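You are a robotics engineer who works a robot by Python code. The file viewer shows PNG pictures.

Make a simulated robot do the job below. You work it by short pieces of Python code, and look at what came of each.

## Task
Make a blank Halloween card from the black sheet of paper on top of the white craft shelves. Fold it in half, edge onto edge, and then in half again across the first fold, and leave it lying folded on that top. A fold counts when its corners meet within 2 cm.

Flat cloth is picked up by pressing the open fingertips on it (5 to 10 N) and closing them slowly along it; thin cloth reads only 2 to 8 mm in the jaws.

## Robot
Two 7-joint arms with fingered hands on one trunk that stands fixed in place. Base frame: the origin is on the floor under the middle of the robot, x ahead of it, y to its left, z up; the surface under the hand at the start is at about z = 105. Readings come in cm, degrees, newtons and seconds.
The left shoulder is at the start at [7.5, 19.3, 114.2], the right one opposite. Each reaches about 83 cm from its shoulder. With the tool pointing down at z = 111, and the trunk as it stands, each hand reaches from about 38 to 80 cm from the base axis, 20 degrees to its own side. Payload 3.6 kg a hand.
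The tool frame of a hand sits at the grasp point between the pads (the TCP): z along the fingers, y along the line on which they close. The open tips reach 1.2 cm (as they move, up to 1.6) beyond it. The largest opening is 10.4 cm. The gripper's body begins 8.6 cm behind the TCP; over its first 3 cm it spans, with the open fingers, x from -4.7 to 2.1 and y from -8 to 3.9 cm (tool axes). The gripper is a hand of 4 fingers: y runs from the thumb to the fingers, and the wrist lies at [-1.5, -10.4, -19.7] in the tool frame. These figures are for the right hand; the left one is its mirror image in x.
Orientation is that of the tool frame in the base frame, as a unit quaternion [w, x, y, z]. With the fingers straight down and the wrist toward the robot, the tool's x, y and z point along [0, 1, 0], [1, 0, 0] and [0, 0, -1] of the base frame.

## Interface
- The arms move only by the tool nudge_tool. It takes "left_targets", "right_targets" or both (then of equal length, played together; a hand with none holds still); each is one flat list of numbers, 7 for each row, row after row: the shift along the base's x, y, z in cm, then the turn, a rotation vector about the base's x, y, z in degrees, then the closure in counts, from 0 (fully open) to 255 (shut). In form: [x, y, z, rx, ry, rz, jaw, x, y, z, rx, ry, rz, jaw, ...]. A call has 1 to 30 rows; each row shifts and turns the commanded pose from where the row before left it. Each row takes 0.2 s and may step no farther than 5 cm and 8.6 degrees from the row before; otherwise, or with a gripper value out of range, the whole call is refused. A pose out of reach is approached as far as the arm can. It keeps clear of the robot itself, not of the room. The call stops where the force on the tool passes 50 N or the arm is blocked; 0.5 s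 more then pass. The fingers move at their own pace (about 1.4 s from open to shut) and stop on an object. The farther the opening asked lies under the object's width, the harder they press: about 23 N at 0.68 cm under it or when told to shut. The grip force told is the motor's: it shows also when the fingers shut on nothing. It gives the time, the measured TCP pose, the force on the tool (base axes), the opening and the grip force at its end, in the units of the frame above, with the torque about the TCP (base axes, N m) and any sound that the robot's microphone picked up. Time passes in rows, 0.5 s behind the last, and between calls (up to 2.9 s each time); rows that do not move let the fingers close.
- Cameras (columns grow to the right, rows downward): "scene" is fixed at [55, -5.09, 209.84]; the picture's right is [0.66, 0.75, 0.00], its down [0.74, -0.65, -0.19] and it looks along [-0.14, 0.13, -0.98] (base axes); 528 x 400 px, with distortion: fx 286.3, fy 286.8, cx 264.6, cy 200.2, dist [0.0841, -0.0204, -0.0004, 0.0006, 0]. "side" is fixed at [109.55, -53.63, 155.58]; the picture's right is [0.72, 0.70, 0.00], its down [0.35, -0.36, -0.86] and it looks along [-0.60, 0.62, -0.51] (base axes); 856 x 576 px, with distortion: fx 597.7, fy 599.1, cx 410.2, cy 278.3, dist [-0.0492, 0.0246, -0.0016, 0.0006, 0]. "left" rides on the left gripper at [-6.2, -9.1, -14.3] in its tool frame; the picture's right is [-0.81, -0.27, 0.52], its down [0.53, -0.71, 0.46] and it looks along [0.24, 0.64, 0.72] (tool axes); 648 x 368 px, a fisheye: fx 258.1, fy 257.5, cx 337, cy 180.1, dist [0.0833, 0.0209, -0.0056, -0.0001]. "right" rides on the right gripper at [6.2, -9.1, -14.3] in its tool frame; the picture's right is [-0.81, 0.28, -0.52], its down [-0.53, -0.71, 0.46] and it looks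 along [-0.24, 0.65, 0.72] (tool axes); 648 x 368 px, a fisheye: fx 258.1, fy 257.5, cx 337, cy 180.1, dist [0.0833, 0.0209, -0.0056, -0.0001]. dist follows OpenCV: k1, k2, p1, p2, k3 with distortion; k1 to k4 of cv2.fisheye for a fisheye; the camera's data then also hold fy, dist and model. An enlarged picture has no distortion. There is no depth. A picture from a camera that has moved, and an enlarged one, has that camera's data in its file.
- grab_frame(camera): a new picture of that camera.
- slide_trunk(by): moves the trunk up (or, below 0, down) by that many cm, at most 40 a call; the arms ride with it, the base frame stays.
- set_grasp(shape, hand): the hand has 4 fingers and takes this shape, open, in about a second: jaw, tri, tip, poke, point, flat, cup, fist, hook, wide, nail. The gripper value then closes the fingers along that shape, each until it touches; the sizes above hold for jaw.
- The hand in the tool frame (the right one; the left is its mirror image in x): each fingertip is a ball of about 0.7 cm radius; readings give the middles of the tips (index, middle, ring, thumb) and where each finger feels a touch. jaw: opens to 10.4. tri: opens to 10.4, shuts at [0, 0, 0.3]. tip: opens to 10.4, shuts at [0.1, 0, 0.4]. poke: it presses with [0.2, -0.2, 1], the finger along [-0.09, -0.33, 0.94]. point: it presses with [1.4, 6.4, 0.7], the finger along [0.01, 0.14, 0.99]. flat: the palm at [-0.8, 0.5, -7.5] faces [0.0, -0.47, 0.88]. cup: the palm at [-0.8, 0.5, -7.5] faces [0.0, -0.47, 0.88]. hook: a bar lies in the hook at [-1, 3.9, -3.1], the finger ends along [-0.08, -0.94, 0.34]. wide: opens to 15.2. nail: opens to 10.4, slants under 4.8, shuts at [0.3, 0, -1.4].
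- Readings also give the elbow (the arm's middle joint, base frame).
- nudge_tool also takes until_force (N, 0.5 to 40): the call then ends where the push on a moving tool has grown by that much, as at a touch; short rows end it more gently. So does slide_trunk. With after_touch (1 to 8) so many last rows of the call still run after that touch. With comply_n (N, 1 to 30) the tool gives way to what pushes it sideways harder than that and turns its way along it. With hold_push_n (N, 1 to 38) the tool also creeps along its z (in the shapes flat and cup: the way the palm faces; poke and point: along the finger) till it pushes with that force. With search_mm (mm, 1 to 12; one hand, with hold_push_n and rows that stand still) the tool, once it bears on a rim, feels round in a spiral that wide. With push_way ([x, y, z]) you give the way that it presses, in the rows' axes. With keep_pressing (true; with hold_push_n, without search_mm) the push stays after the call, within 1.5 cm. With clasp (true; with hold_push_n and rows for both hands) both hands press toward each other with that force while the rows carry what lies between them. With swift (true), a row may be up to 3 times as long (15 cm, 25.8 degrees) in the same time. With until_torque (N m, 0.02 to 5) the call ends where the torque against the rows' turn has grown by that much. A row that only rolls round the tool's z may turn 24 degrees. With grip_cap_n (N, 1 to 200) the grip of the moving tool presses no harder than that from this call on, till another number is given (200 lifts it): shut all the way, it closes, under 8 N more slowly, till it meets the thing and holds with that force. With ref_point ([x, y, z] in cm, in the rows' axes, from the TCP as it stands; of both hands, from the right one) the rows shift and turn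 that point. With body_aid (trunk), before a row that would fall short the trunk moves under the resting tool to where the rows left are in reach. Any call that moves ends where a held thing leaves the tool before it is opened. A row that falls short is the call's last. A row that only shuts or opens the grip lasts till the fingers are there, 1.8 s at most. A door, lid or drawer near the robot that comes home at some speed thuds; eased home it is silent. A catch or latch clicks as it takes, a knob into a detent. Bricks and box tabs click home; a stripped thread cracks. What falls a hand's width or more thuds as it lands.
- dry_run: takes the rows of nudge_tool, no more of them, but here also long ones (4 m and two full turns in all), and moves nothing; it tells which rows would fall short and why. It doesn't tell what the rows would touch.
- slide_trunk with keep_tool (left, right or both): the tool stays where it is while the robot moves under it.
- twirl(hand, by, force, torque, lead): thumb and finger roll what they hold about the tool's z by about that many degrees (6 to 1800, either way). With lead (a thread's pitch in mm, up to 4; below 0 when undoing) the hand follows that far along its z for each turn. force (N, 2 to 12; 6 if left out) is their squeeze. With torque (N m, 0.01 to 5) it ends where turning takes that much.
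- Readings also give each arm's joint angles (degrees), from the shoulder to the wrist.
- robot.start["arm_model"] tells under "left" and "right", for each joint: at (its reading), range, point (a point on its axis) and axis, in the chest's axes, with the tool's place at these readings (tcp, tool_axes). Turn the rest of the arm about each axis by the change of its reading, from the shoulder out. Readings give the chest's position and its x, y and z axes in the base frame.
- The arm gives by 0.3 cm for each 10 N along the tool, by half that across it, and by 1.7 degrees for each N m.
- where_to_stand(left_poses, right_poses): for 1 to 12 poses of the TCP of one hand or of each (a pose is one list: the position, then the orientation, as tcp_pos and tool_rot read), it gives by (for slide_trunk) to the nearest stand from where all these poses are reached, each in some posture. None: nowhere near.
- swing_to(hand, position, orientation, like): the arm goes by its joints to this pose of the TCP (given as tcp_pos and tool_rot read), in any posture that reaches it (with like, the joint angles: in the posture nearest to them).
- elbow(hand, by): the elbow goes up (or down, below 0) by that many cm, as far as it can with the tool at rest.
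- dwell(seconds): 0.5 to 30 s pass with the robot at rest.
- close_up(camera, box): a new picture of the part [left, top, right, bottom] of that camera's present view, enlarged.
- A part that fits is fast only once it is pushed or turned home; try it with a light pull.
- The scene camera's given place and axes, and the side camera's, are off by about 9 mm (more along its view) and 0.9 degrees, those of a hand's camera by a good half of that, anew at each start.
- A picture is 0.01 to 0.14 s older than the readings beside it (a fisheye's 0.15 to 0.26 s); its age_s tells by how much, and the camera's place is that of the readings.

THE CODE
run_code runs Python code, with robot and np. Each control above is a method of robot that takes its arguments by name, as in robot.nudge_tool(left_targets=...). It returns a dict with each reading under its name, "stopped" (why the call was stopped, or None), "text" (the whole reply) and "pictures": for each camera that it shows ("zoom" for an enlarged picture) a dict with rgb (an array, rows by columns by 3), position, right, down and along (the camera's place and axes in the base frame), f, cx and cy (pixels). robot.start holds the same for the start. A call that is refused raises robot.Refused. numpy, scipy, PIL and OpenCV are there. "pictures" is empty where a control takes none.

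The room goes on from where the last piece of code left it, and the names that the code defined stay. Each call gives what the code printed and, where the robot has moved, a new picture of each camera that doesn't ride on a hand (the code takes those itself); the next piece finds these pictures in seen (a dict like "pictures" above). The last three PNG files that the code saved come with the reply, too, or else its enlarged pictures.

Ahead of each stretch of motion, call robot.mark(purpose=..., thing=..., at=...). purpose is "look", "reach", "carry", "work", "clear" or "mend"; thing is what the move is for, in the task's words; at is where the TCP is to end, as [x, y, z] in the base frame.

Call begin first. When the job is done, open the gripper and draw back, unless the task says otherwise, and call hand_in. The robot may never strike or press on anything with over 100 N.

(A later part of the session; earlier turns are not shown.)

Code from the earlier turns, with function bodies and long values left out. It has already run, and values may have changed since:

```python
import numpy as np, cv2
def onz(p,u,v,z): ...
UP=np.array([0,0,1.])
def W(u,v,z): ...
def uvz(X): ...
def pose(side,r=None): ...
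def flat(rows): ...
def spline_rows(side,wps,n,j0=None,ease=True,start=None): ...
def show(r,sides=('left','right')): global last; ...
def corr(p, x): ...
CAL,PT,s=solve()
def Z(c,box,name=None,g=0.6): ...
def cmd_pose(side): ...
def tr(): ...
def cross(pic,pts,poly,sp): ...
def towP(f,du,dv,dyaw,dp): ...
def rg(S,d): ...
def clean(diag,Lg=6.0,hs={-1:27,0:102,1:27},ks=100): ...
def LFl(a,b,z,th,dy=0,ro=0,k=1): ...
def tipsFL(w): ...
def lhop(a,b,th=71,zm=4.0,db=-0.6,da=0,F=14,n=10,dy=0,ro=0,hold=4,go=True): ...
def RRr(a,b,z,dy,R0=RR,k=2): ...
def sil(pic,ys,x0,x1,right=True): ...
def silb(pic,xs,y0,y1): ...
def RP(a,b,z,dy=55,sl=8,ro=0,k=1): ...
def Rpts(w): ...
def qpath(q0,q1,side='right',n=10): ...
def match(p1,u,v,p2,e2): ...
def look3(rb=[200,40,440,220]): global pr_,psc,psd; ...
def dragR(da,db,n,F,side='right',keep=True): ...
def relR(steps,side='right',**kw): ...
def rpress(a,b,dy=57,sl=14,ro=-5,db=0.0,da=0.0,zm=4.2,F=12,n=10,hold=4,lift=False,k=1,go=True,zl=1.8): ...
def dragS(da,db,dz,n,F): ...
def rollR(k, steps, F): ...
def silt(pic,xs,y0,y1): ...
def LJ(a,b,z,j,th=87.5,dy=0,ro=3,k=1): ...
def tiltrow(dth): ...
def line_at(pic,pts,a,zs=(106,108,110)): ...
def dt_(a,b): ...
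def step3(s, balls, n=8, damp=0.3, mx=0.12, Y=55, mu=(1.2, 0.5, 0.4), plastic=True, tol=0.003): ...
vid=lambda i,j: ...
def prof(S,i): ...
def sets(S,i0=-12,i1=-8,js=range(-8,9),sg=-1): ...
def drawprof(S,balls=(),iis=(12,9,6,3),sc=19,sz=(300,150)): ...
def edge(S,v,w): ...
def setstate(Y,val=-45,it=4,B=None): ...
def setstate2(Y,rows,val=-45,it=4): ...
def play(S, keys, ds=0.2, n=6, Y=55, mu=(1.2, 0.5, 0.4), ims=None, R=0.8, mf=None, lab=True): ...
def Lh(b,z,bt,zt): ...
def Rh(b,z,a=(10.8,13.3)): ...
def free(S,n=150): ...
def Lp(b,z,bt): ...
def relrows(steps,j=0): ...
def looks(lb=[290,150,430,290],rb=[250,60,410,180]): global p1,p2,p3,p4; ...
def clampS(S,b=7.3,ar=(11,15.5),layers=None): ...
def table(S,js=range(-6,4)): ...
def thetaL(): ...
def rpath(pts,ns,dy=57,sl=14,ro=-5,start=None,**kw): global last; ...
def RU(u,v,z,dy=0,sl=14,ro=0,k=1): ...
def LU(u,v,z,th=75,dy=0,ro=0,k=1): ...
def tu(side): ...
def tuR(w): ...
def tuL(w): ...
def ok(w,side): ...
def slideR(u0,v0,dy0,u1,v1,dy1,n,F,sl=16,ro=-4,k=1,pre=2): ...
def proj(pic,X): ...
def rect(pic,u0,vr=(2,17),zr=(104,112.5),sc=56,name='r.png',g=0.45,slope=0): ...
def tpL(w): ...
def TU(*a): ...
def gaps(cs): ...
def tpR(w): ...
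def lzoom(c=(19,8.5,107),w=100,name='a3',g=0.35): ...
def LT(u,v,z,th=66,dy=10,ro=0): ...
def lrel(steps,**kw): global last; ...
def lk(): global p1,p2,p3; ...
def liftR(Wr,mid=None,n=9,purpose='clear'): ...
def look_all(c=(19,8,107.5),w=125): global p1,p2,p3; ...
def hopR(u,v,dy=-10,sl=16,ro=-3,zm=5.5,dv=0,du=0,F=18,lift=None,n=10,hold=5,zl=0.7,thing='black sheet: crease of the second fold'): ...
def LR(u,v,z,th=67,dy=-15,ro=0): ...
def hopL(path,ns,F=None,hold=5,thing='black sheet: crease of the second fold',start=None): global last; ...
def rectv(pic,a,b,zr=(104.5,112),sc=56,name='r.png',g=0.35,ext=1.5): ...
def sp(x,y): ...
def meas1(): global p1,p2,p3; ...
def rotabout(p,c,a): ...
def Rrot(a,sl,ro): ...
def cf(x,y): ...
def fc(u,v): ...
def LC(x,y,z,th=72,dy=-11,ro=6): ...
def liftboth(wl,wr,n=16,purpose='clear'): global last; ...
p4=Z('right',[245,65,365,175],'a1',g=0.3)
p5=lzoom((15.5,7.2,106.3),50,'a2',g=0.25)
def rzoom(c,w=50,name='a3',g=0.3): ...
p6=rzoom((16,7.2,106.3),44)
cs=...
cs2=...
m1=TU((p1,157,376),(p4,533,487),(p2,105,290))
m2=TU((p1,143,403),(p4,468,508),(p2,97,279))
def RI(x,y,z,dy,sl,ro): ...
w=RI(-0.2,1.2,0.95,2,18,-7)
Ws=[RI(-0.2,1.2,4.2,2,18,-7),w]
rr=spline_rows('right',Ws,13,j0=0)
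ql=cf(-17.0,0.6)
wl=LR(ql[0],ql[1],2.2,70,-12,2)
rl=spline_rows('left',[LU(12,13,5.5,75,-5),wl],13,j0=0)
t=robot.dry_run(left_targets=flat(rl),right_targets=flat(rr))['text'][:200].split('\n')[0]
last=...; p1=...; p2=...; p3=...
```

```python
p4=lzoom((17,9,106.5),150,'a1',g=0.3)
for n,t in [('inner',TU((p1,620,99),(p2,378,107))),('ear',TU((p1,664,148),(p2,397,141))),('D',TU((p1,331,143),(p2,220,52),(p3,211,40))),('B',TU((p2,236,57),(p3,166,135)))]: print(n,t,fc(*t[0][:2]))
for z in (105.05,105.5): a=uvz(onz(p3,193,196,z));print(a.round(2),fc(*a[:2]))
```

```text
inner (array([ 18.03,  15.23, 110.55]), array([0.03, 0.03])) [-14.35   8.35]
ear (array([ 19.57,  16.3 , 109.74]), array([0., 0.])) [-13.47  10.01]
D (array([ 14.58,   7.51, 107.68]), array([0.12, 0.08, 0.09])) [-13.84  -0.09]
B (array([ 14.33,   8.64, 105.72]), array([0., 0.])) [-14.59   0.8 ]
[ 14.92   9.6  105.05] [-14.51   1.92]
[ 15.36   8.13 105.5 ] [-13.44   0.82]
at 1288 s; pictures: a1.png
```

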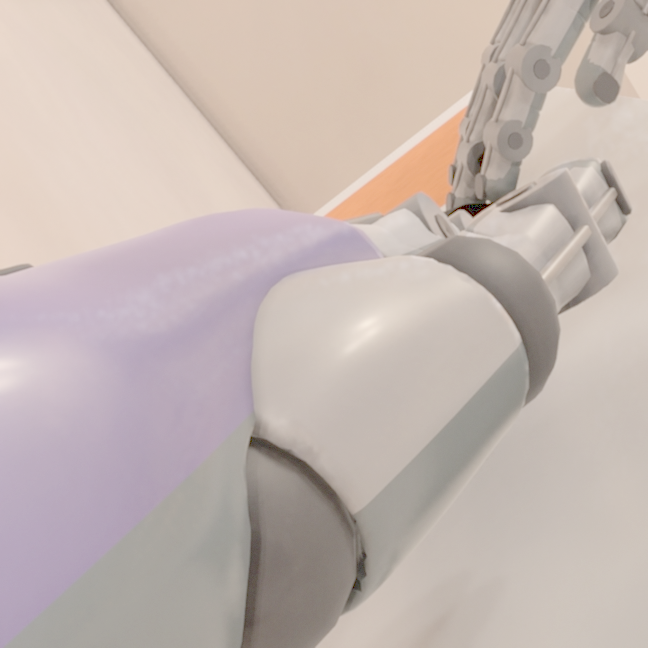

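```python
def LI(x,y,z,th=69,dy=-19,ro=0):
    q=cf(x,y);return LU(q[0],q[1],z,th,dy,ro,0)
w=LI(-12.1,5.3,1.05);print(tuL(w),tpL(w),[fc(*t[:2]) for t in tuL(w)])
Ws=[LI(-17.0,4.6,1.3,69,-17),LI(-15.5,5.3,1.05),w]
rl=spline_rows('left',Ws,11,j0=0)
t=robot.dry_run(left_targets=flat(rl))['text'][:200].split('\n')[0];print(t)
if t.startswith('every'):
    robot.mark(purpose='mend',thing='black sheet: get under the open corner',at=w[0].round(1).tolist())
    r=robot.nudge_tool(left_targets=flat(rl));last={**last,**r};print(r['stopped'],r['left_contact_force'],tu('left'),[fc(*t[:2]) for t in tu('left')])
    p1=Z('side',[385,205,495,295],'a1',g=0.45);p2=Z('scene',[275,170,334,227],'a2',g=0.45);p3=rzoom((18,7,107),110)
```

```text
[[18.6, 11.5, 106.0], [20.5, 13.3, 105.9], [20.2, 15.6, 106.0], [13.4, 10.2, 106.7]] {'wrist': [-4.0, 22.1, 115.0], 'cam': [-3.5, 13.8, 110.4], 'body': [13.5, 19.5, 109.7], 'thenar': [2.8, 15.0, 106.8]} [array([-12.12,   5.3 ]), array([-11.26,   7.78]), array([-12.59,   9.68]), array([-16.13,   1.75])]
every row is in reach
None [-1.3, -0.5, 0.8] [[18.7, 11.6, 106.0], [20.4, 13.3, 105.5], [20.3, 15.7, 106.1], [13.5, 10.3, 106.7]] [array([-12.08,   5.44]), array([-11.35,   7.73]), array([-12.55,   9.81]), array([-16.09,   1.88])]
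at 1291 s; pictures: scene, side, a1.png, a2.png, a3.png
```

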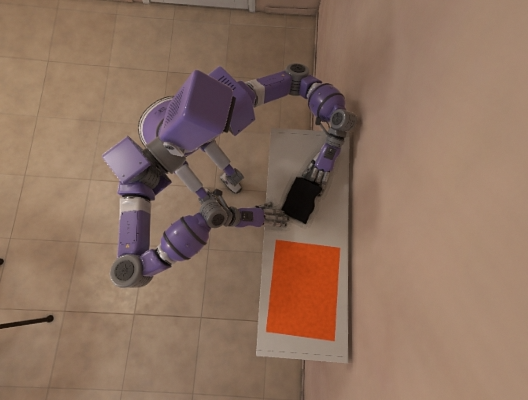

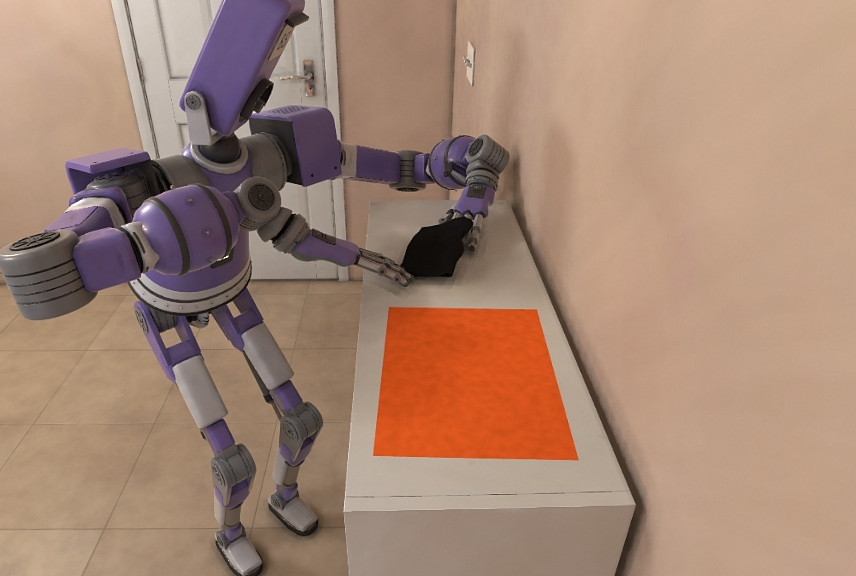

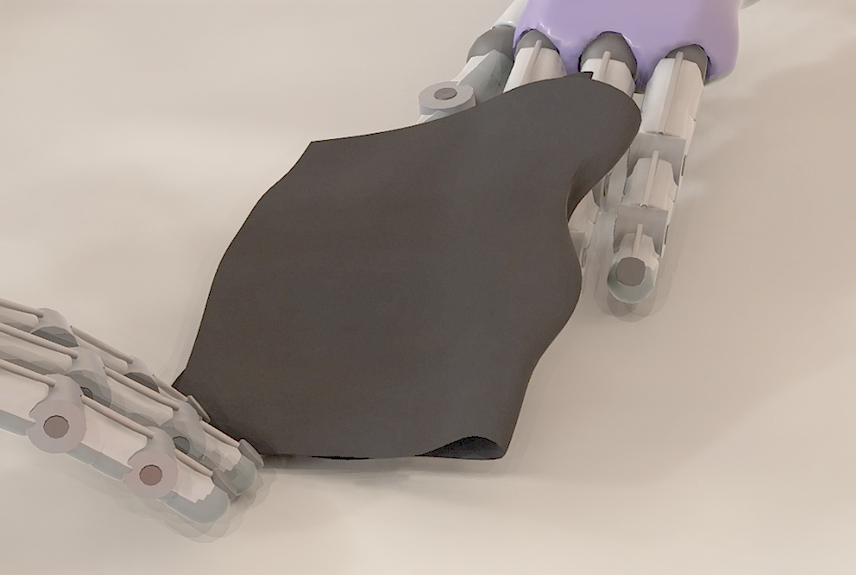

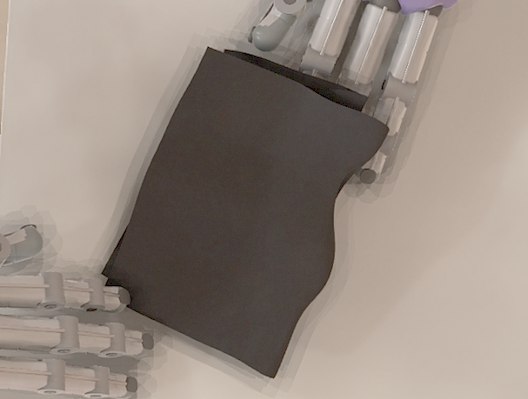

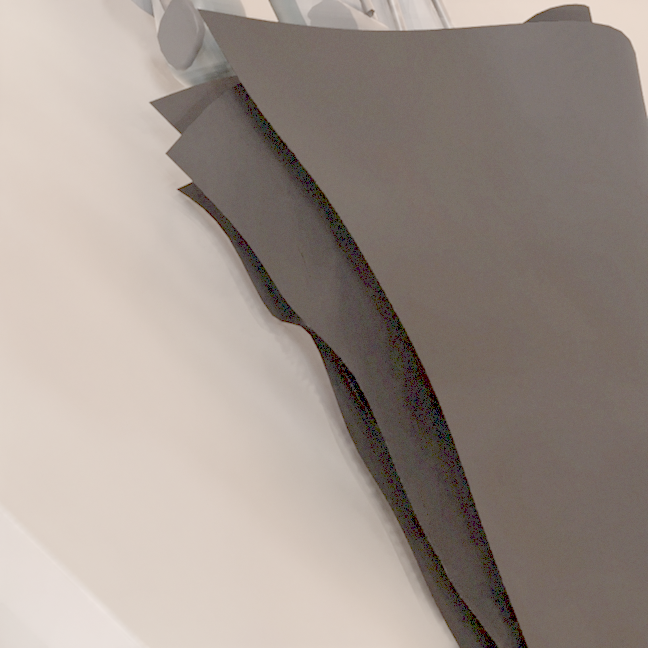

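```python
p,R=pose('right')
w=RI(-7.6,0.6,5.5,16,20,-3);print(tuR(w),[fc(*t[:2]) for t in tuR(w)],tpR(w))
Ws=[RI(-0.2,1.2,2.6,2,18,-7),RI(-0.6,1.0,5.0,3,18,-6),w]
rr=spline_rows('right',Ws,12,j0=0)
t=robot.dry_run(right_targets=flat(rr))['text'][:200].split('\n')[0];print(t)
if t.startswith('every'):
    robot.mark(purpose='mend',thing='black sheet: kink in the front edges',at=w[0].round(1).tolist())
    r=robot.nudge_tool(right_targets=flat(rr));last={**last,**r};print(r['stopped'],r['right_contact_force'],tu('right'))
    p1=Z('side',[385,205,495,295],'a1',g=0.45);p2=Z('scene',[275,170,334,227],'a2',g=0.45);p3=rzoom((17,7,107),110)
```

```text
[[20.4, 5.2, 110.5], [22.4, 6.9, 110.1], [24.7, 6.7, 110.7], [19.0, 0.4, 112.1]] [array([-7.61,  0.55]), array([-6.62,  2.98]), array([-4.49,  3.86]), array([-6.64, -4.36])] {'wrist': [28.9, -15.4, 124.9], 'cam': [21.2, -15.6, 119.4], 'thenar': [23.1, -10.2, 114.8]}
every row is in reach
None [0.1, 0.1, 0.4] [[20.5, 4.9, 110.6], [22.4, 6.8, 110.3], [24.7, 6.3, 110.8], [19.0, -0.0, 112.1]]
at 1295 s; pictures: scene, side, a1.png, a2.png, a3.png
```

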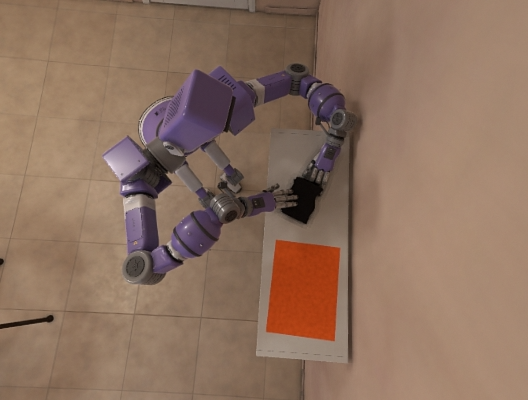

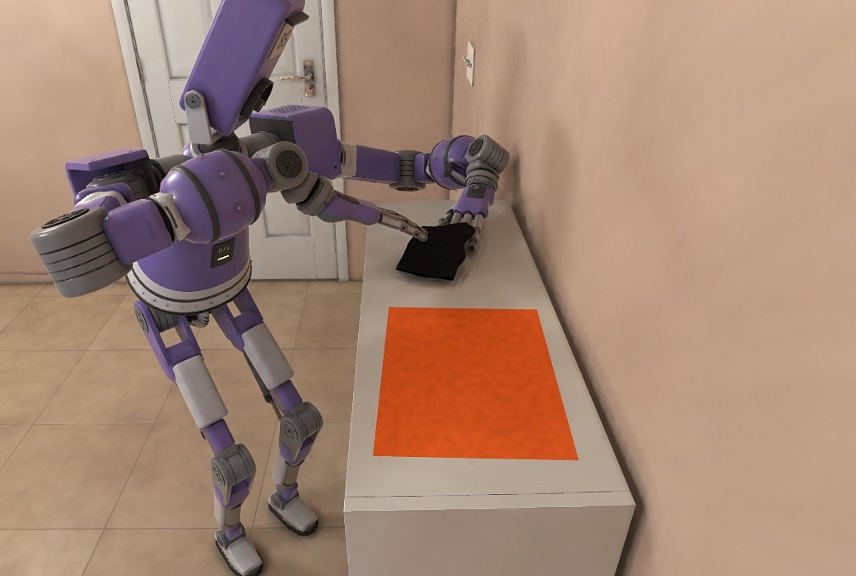

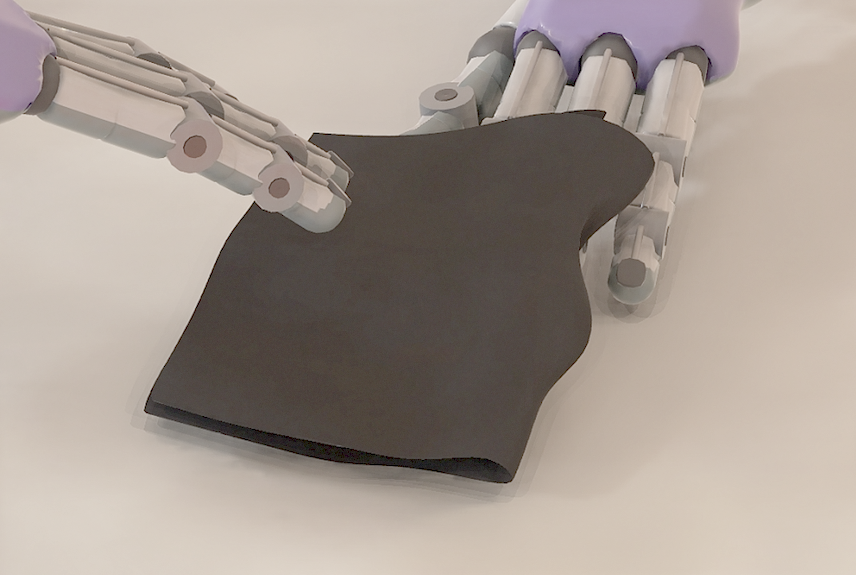

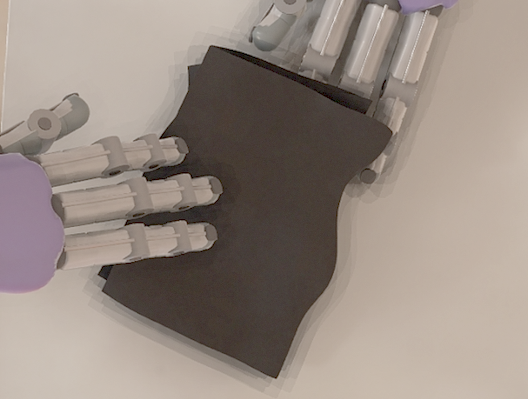

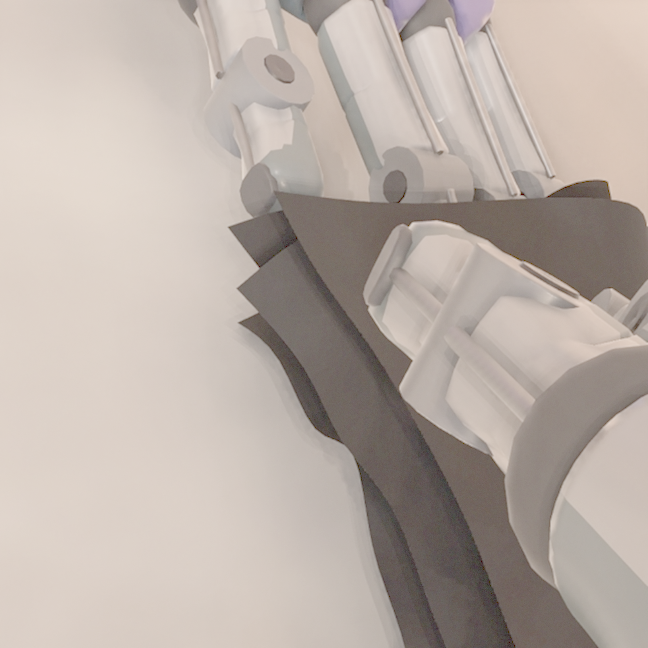

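```python
for n,t in [('M2',TU((p1,144,410),(p2,98,273))),('D',TU((p1,312,133),(p2,209,45),(p3,274,192))),('A',TU((p2,189,65),(p3,237,288))),('K',TU((p1,511,481),(p2,277,378)))]: print(n,t,fc(*t[0][:2]))
for z in (105.2,105.7,106.2): a=uvz(onz(p3,236,322,z));b=uvz(onz(p3,353,455,z+0.7));print('C',a.round(2),fc(*a[:2]),'kink',b.round(2),fc(*b[:2]))
```

```text
M2 (array([ 26.04,   1.51, 105.53]), array([0.04, 0.04])) [-0.91 -0.12]
D (array([ 14.47,   6.94, 108.15]), array([0.09, 0.09, 0.08])) [-13.68  -0.65]
A (array([ 15.21,   6.06, 106.89]), array([0.07, 0.07])) [-12.61  -1.09]
K (array([ 31.31,  10.71, 106.09]), array([0.06, 0.06])) [-0.48 10.47]
C [ 15.08   8.08 105.2 ] [-13.66   0.64] kink [ 18.66   6.73 105.9 ] [-9.86  1.1 ]
C [ 15.31   7.23 105.7 ] [-13.07  -0.  ] kink [ 18.77   5.89 106.4 ] [-9.38  0.4 ]
C [ 15.54   6.39 106.2 ] [-12.48  -0.65] kink [ 18.87   5.05 106.9 ] [-8.9  -0.29]
at 1295 s; pictures: none, as the robot has not moved
```

```python
w=RI(-8.65,1.0,0.75,16,20,-6);print(tuR(w),[fc(*t[:2]) for t in tuR(w)])
Ws=[RI(-8.6,1.0,4.3,16,20,-5),w]
rr=spline_rows('right',Ws,9,j0=0)
t=robot.dry_run(right_targets=flat(rr))['text'][:200].split('\n')[0];print(t)
if t.startswith('every'):
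    robot.mark(purpose='mend',thing='black sheet: kink in the front edges',at=w[0].round(1).tolist())
    r=robot.nudge_tool(right_targets=flat(rr));print(r['stopped'],r['right_contact_force'])
    r=robot.nudge_tool(right_targets=[0]*7*5,hold_push_n=14,push_way=[0,0,-1],keep_pressing=True);show(r,('right',));print([fc(*t[:2]) for t in tu('right')])
    p1=Z('side',[385,205,495,295],'a1',g=0.45);p2=Z('scene',[275,170,334,227],'a2',g=0.45);p3=rzoom((17,7,107),110)
```

```text
[[19.7, 6.1, 105.8], [21.7, 7.8, 105.5], [23.9, 7.6, 106.2], [18.3, 1.2, 107.2]] [array([-8.65,  1.02]), array([-7.66,  3.45]), array([-5.62,  4.29]), array([-7.63, -3.97])]
every row is in reach
None [1.1, -0.6, 2.2]
t 1298.8 stopped None
right tcp uvz [ 23.85  -2.16 101.66] F [0.5, -1.2, 10.9] T [0.97, -0.5, -0.12] gap 0.01 grip 0.1 q [125.6, 31.8, -86.6, 125.1, 67.8, -54.5, 35.5] elbow [ 46.93 -36.99 117.8 ]
   tips [[19.59, 6.14, 105.79], [21.34, 7.92, 105.9], [23.78, 7.34, 105.99], [18.07, 1.01, 106.82]]
  | left_mean force: [0.31, 0.83, -0.85]
  | right_mean force: [-0.04, -1.27, 6.84]
  | right_still pressing with: 14
  | right joints allow a turn about the tool's z of: [170.0, -200.0]
  | chest position: [5.68, 0.07, 115.53]
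[array([-8.74,  0.98]), array([-8.06,  3.36]), array([-5.57,  3.98]), array([-7.71, -4.24])]
at 1299 s; pictures: scene, side, a1.png, a2.png, a3.png
```

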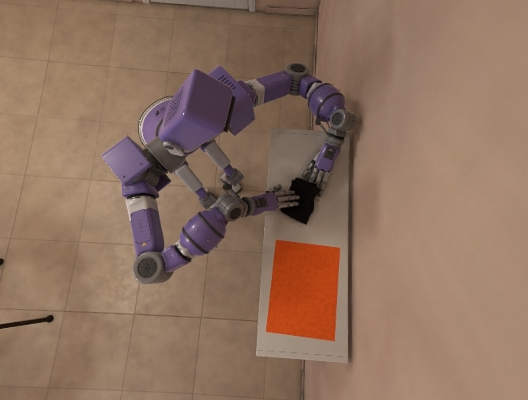

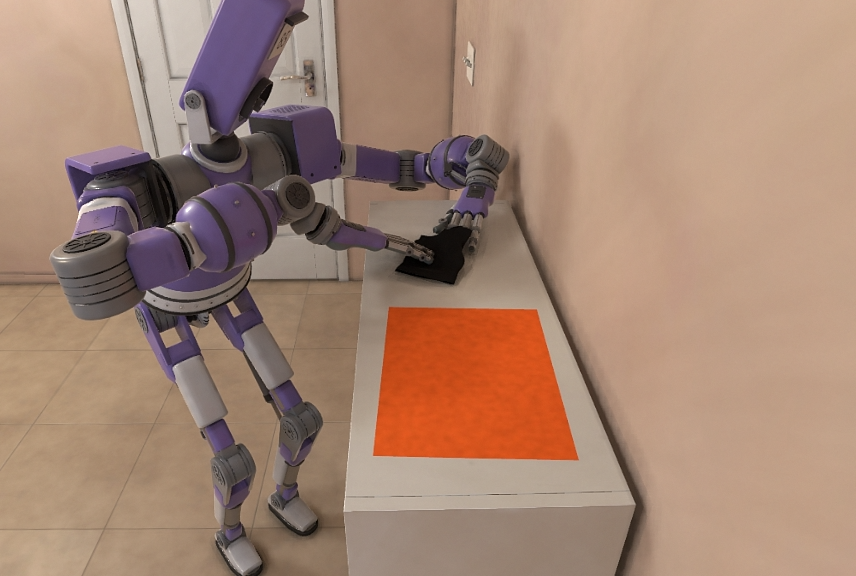

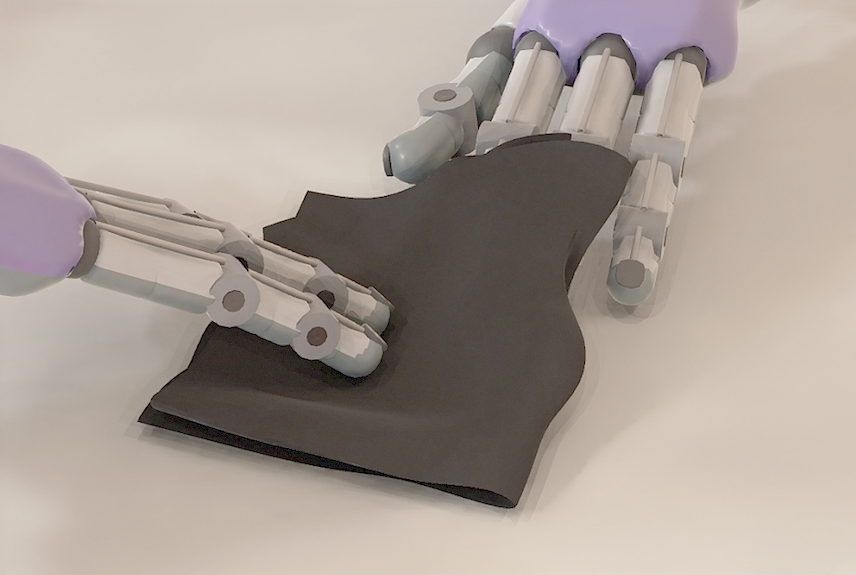

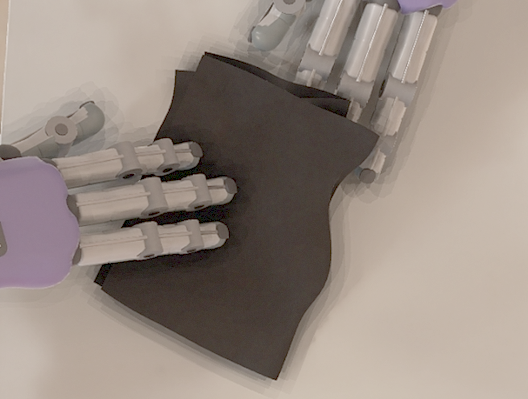

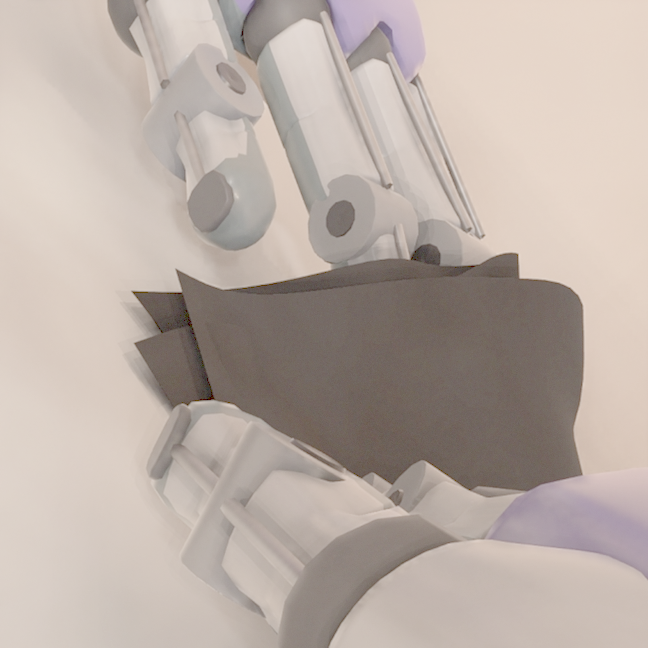

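```python
w=LI(-11.8,1.3,1.65,70,-19,9);print(tuL(w),tpL(w),[fc(*t[:2]) for t in tuL(w)])
Ws=[LI(-12.0,3.3,1.45,69,-19,5),w]
rl=spline_rows('left',Ws,12,j0=0,start=LI(-12.1,5.3,1.05)[:2])
t=robot.dry_run(left_targets=flat(rl))['text'][:200].split('\n')[0];print(t)
if t.startswith('every'):
    robot.mark(purpose='mend',thing='black sheet: straighten the bottom corner',at=w[0].round(1).tolist())
    r=robot.nudge_tool(left_targets=flat(rl));last={**last,**r};print(r['stopped'],r['left_contact_force'],tu('left'),[fc(*t[:2]) for t in tu('left')])
    p1=Z('side',[400,215,480,285],'a1',g=0.4);p2=Z('scene',[280,172,326,215],'a2',g=0.4);p3=rzoom((17,7,107),90)
```

```text
[[17.0, 7.8, 106.6], [18.9, 9.5, 106.2], [18.6, 11.8, 105.9], [11.9, 6.7, 107.6]] {'wrist': [-5.4, 19.7, 114.2], 'cam': [-5.0, 10.8, 111.0], 'body': [11.9, 16.3, 109.2], 'thenar': [1.2, 11.4, 107.2]} [array([-11.83,   1.28]), array([-10.93,   3.67]), array([-12.26,   5.57]), array([-15.84,  -2.05])]
every row is in reach
None [2.0, 3.6, -0.8] [[16.8, 7.8, 106.8], [18.8, 9.8, 106.4], [18.5, 12.1, 106.2], [11.8, 6.9, 107.8]] [array([-12.01,   1.19]), array([-11.16,   3.89]), array([-12.48,   5.79]), array([-16.03,  -1.92])]
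at 1302 s; pictures: scene, side, a1.png, a2.png, a3.png
```

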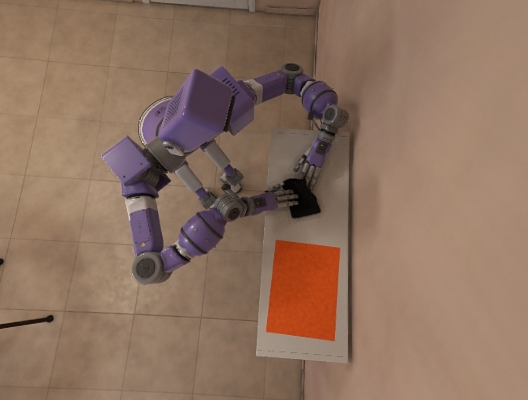

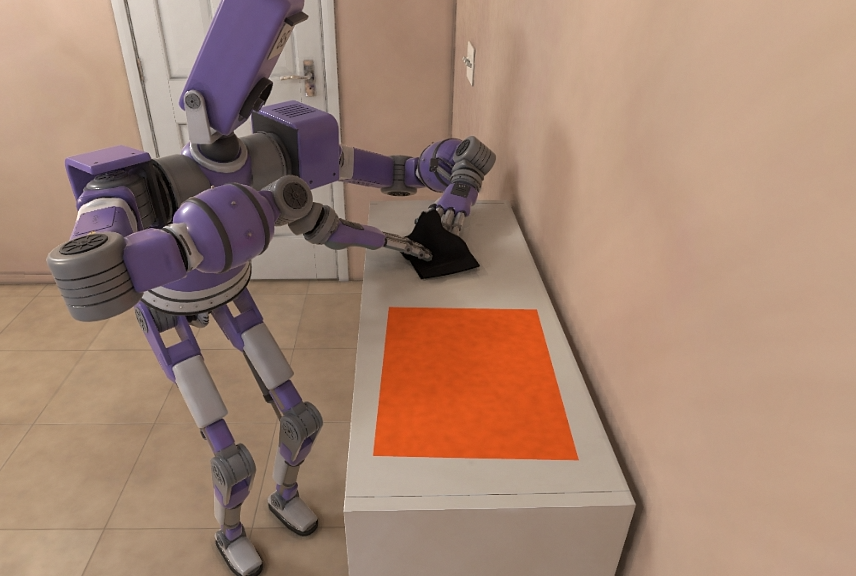

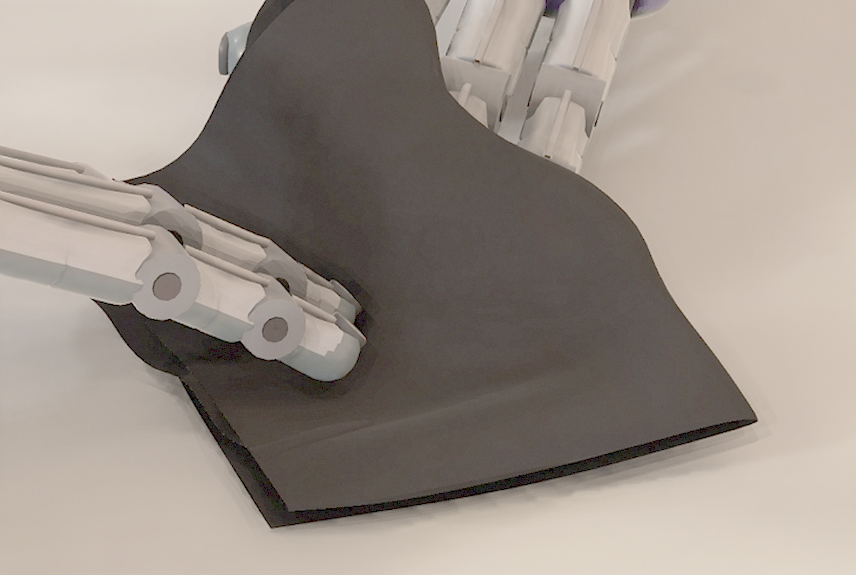

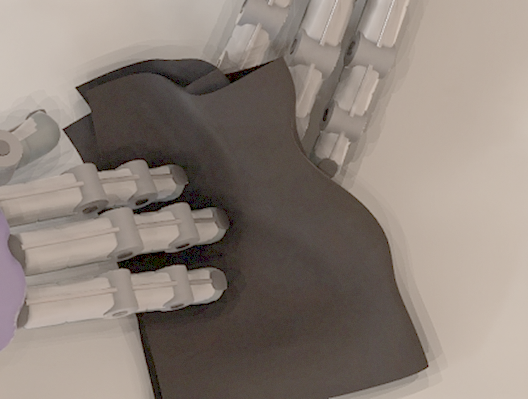

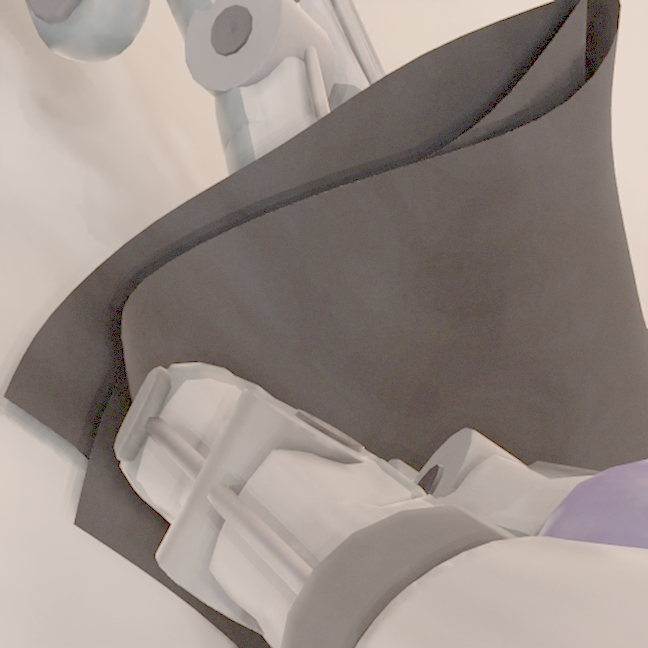

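```python
Ws=[LI(-13.0,3.0,1.5,70,-18,5),LI(-16.0,5.5,1.6,70,-15,2),LI(-18.5,7.5,3.5,72,-10,0)]
rl=spline_rows('left',Ws,12,j0=0,start=LI(-11.8,1.3,1.65,70,-19,9)[:2])
t=robot.dry_run(left_targets=flat(rl))['text'][:200].split('\n')[0];print(t)
if t.startswith('every'):
    robot.mark(purpose='mend',thing='black sheet: unload the bent corner',at=Ws[-1][0].round(1).tolist())
    r=robot.nudge_tool(left_targets=flat(rl));last={**last,**r};print(r['stopped'],r['left_contact_force'],tu('left'))
    p1=Z('side',[385,205,495,295],'a1',g=0.45);p2=Z('scene',[275,170,334,227],'a2',g=0.45);p3=rzoom((17,5,107),130)
```

```text
every row is in reach
None [-0.3, -0.5, -0.2] [[14.1, 16.4, 108.7], [15.3, 18.4, 107.7], [14.9, 20.8, 108.5], [9.1, 14.4, 109.4]]
at 1306 s; pictures: scene, side, a1.png, a2.png, a3.png
```

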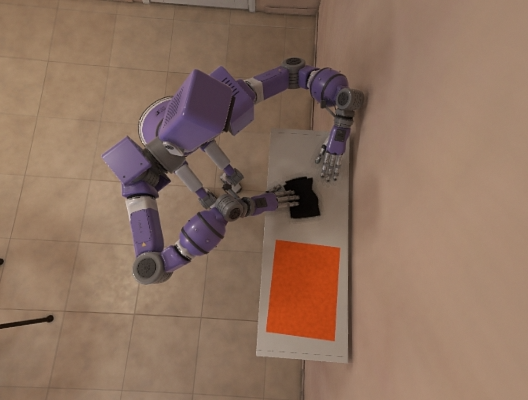

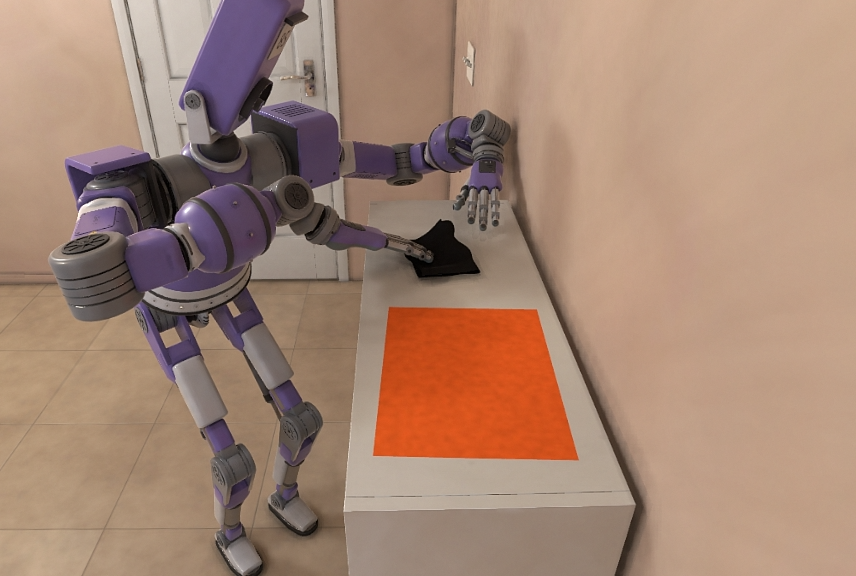

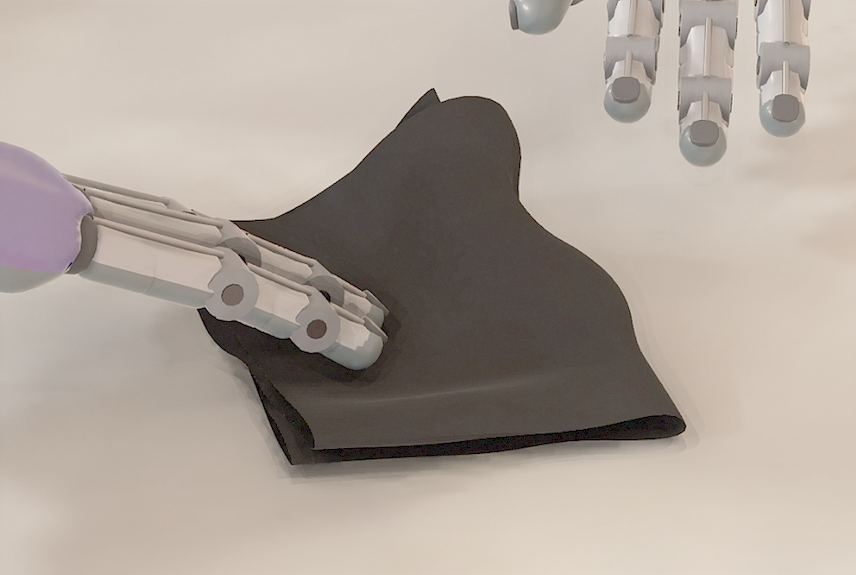

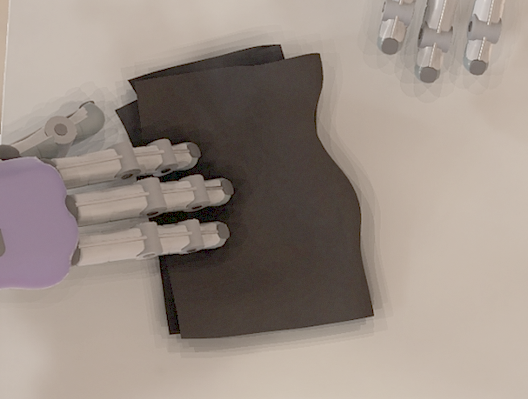

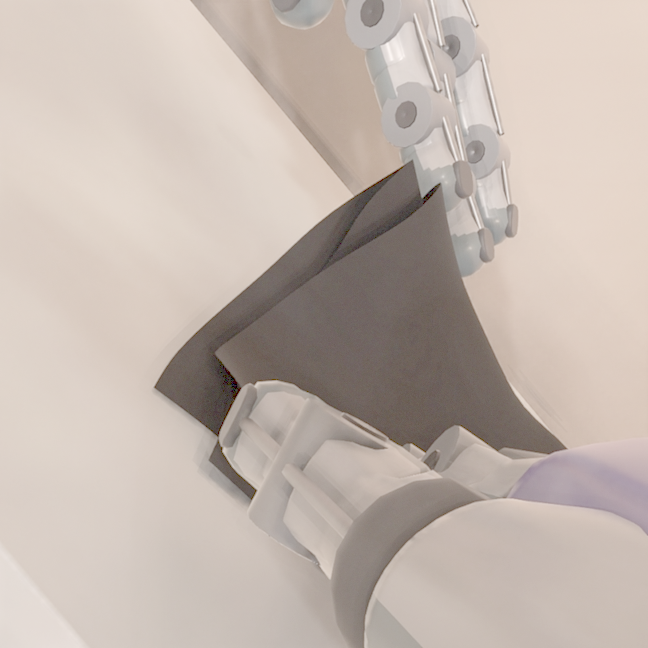

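```python
pl,Rl=pose('left');pr,Rr=pose('right');sr=cmd_pose('right')
wl=LU(13.5,17.5,6.5,80,10);wr=RU(31.0,0.5,9.0,8,16,-3)
rl=spline_rows('left',[wl],14,j0=0);rr=spline_rows('right',[(pr+UP*2.2,sr[1],0),(pr+UP*5.0,sr[1],0),wr],14,j0=0,start=sr)
t=robot.dry_run(left_targets=flat(rl),right_targets=flat(rr))['text'][:200].split('\n')[0];print(t)
if t.startswith('every'):
    robot.mark(purpose='clear',thing='black sheet',at=wr[0].round(1).tolist())
    r=robot.nudge_tool(left_targets=flat(rl),right_targets=flat(rr));last={**last,**r};print(r['stopped'],tu('left'),tu('right'))
    p1=Z('side',[385,205,495,295],'a1',g=0.45);p2=Z('scene',[275,170,334,227],'a2',g=0.45);p3=lzoom((17,8,106.5),125)
```

```text
every row is in reach
None [[12.8, 15.2, 112.0], [13.1, 17.4, 111.0], [12.0, 19.5, 111.8], [9.0, 11.5, 113.4]] [[28.9, -0.9, 114.3], [31.1, 0.5, 113.9], [33.4, -0.2, 114.4], [26.7, -5.5, 115.7]]
at 1310 s; pictures: scene, side, a1.png, a2.png, a3.png
```

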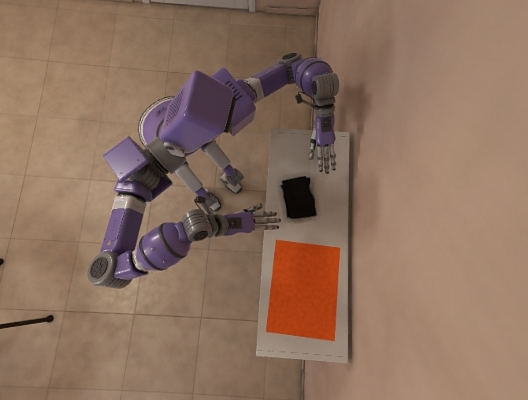

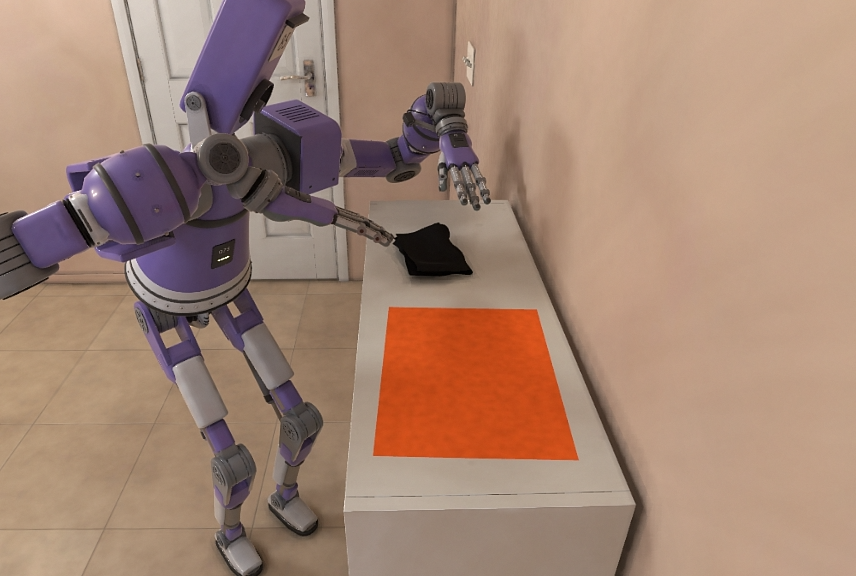

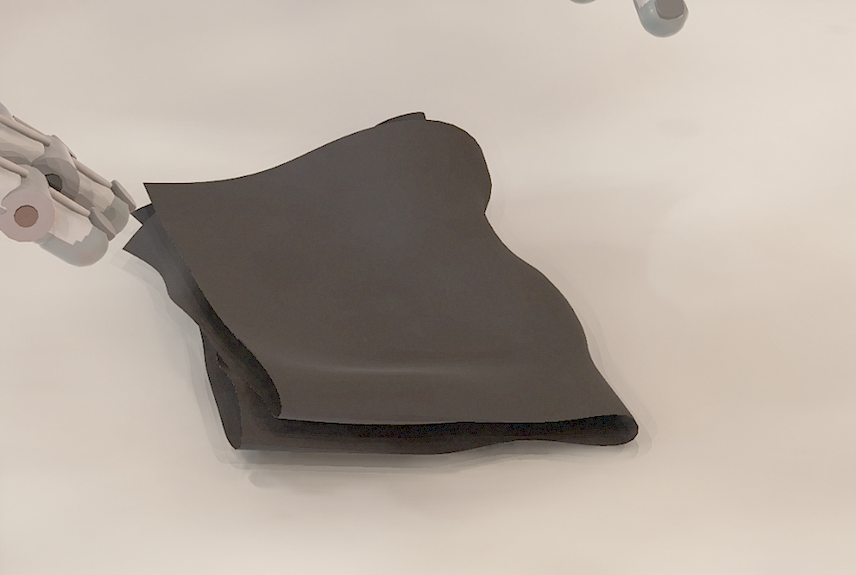

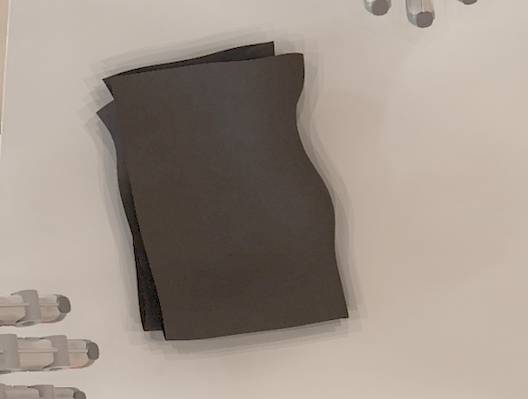

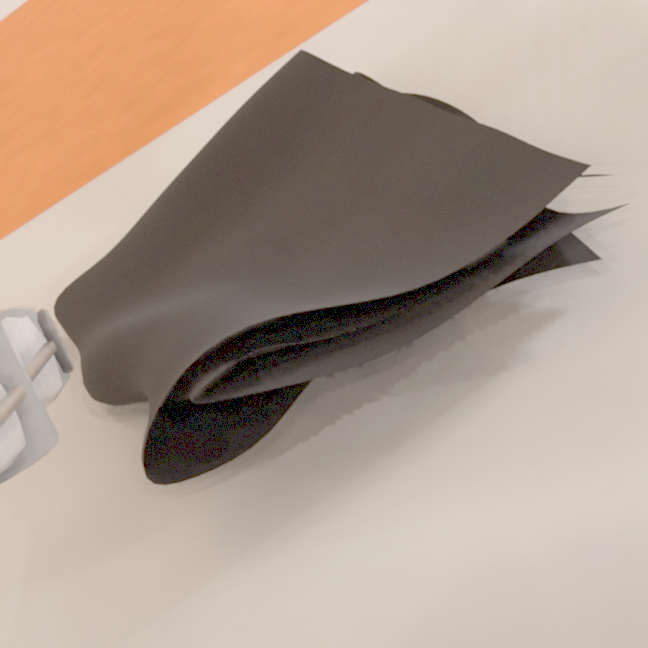

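```python
p4=rzoom((22,4,106.5),130,'a1')
p5=lzoom((16,2,106.3),50,'a2',g=0.25);p6=rzoom((16.5,2,106.3),44)
```

```text
at 1310 s; pictures: a1.png, a2.png, a3.png
```

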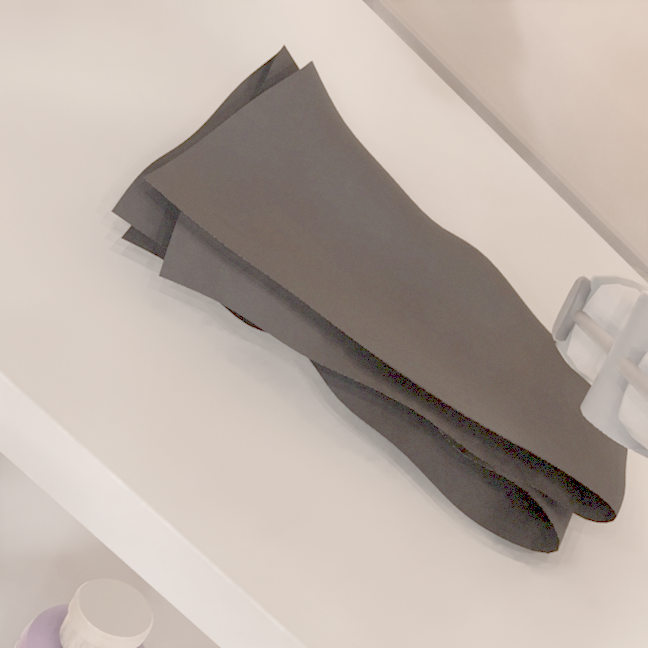

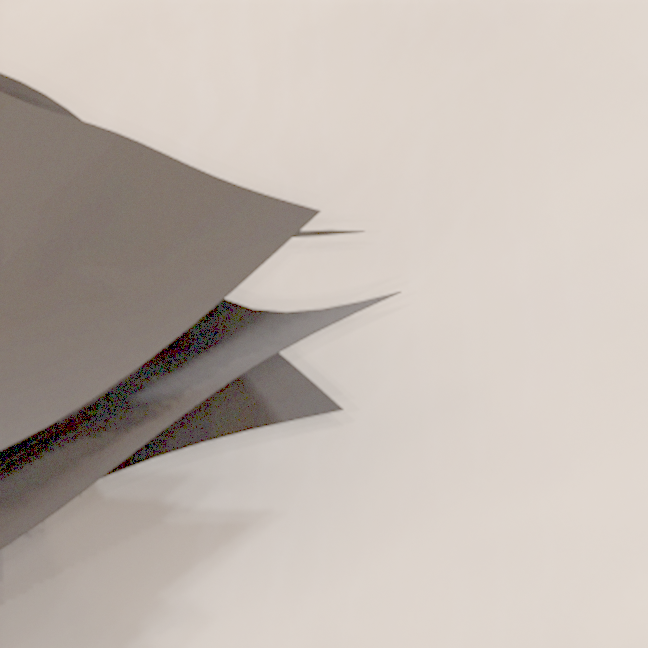

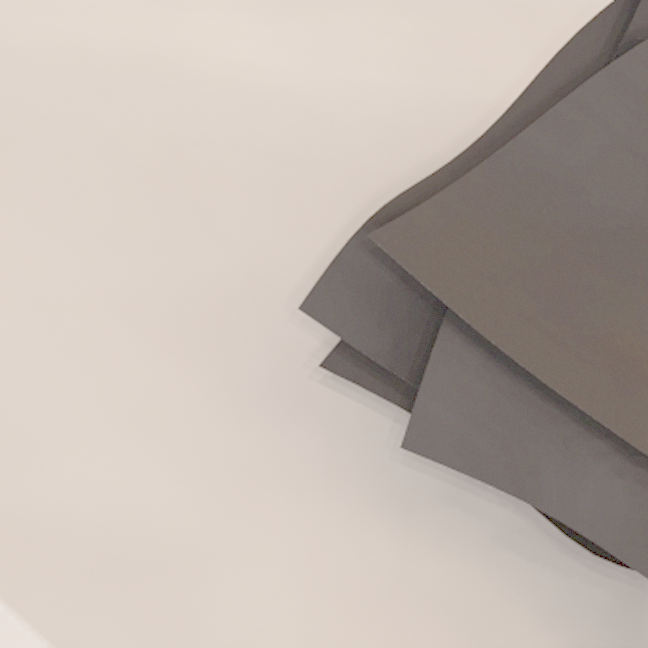

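```python
cs={'D':TU((p5,320,211),(p6,366,235),(p1,144,183)),'A':TU((p5,365,232),(p6,401,447),(p1,122,248),(p2,96,113)),'B':TU((p5,401,292),(p6,298,309),(p1,131,212),(p2,102,79)),'C':TU((p5,343,409),(p6,318,366))}
for k,v in cs.items(): print(k,v)
print(gaps(cs))
m1=TU((p1,277,417),(p4,612,520),(p2,166,340));m2=TU((p1,238,449),(p4,557,551),(p2,144,331));print('M1',m1,'M2',m2,np.linalg.norm(m1[0]-m2[0]))
print('K',TU((p1,637,432),(p2,348,318)),'inner',TU((p1,423,113),(p2,274,42),(p4,284,45)),'outer top',TU((p1,462,128),(p2,304,54),(p4,312,62)))
rectv(p4,(15.8,1.5),(29.5,2.7),zr=(104.5,110.5),name='a2.png');rectv(p3,(14.5,12),(15.7,1.8),zr=(104.3,110),name='a1.png',g=0.3,ext=1.5)
```

```text
D (array([ 16.23,   1.81, 107.49]), array([0.25, 0.18, 0.11]))
A (array([ 17.73,   1.18, 106.18]), array([0.27, 0.21, 0.03, 0.1 ]))
B (array([ 15.98,   1.48, 106.45]), array([0.28, 0.22, 0.07, 0.1 ]))
C (array([ 16.2 ,   2.06, 105.57]), array([0.22, 0.22]))
{'DA': 2.09, 'DB': 1.12, 'DC': 1.94, 'AB': 1.8, 'AC': 1.87, 'BC': 1.08}
M1 (array([ 29.8 ,   4.87, 107.48]), array([0.19, 0.13, 0.14])) M2 (array([ 29.22,   3.87, 106.23]), array([0.16, 0.13, 0.14])) 1.702615634839526
K (array([ 28.05,  14.47, 105.54]), array([0.03, 0.03])) inner (array([ 14.4 ,  10.21, 108.64]), array([0.09, 0.14, 0.12])) outer top (array([ 14.85,  11.54, 108.31]), array([0.31, 0.3 , 0.08]))
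at 1310 s; pictures: a2.png, a1.png
```

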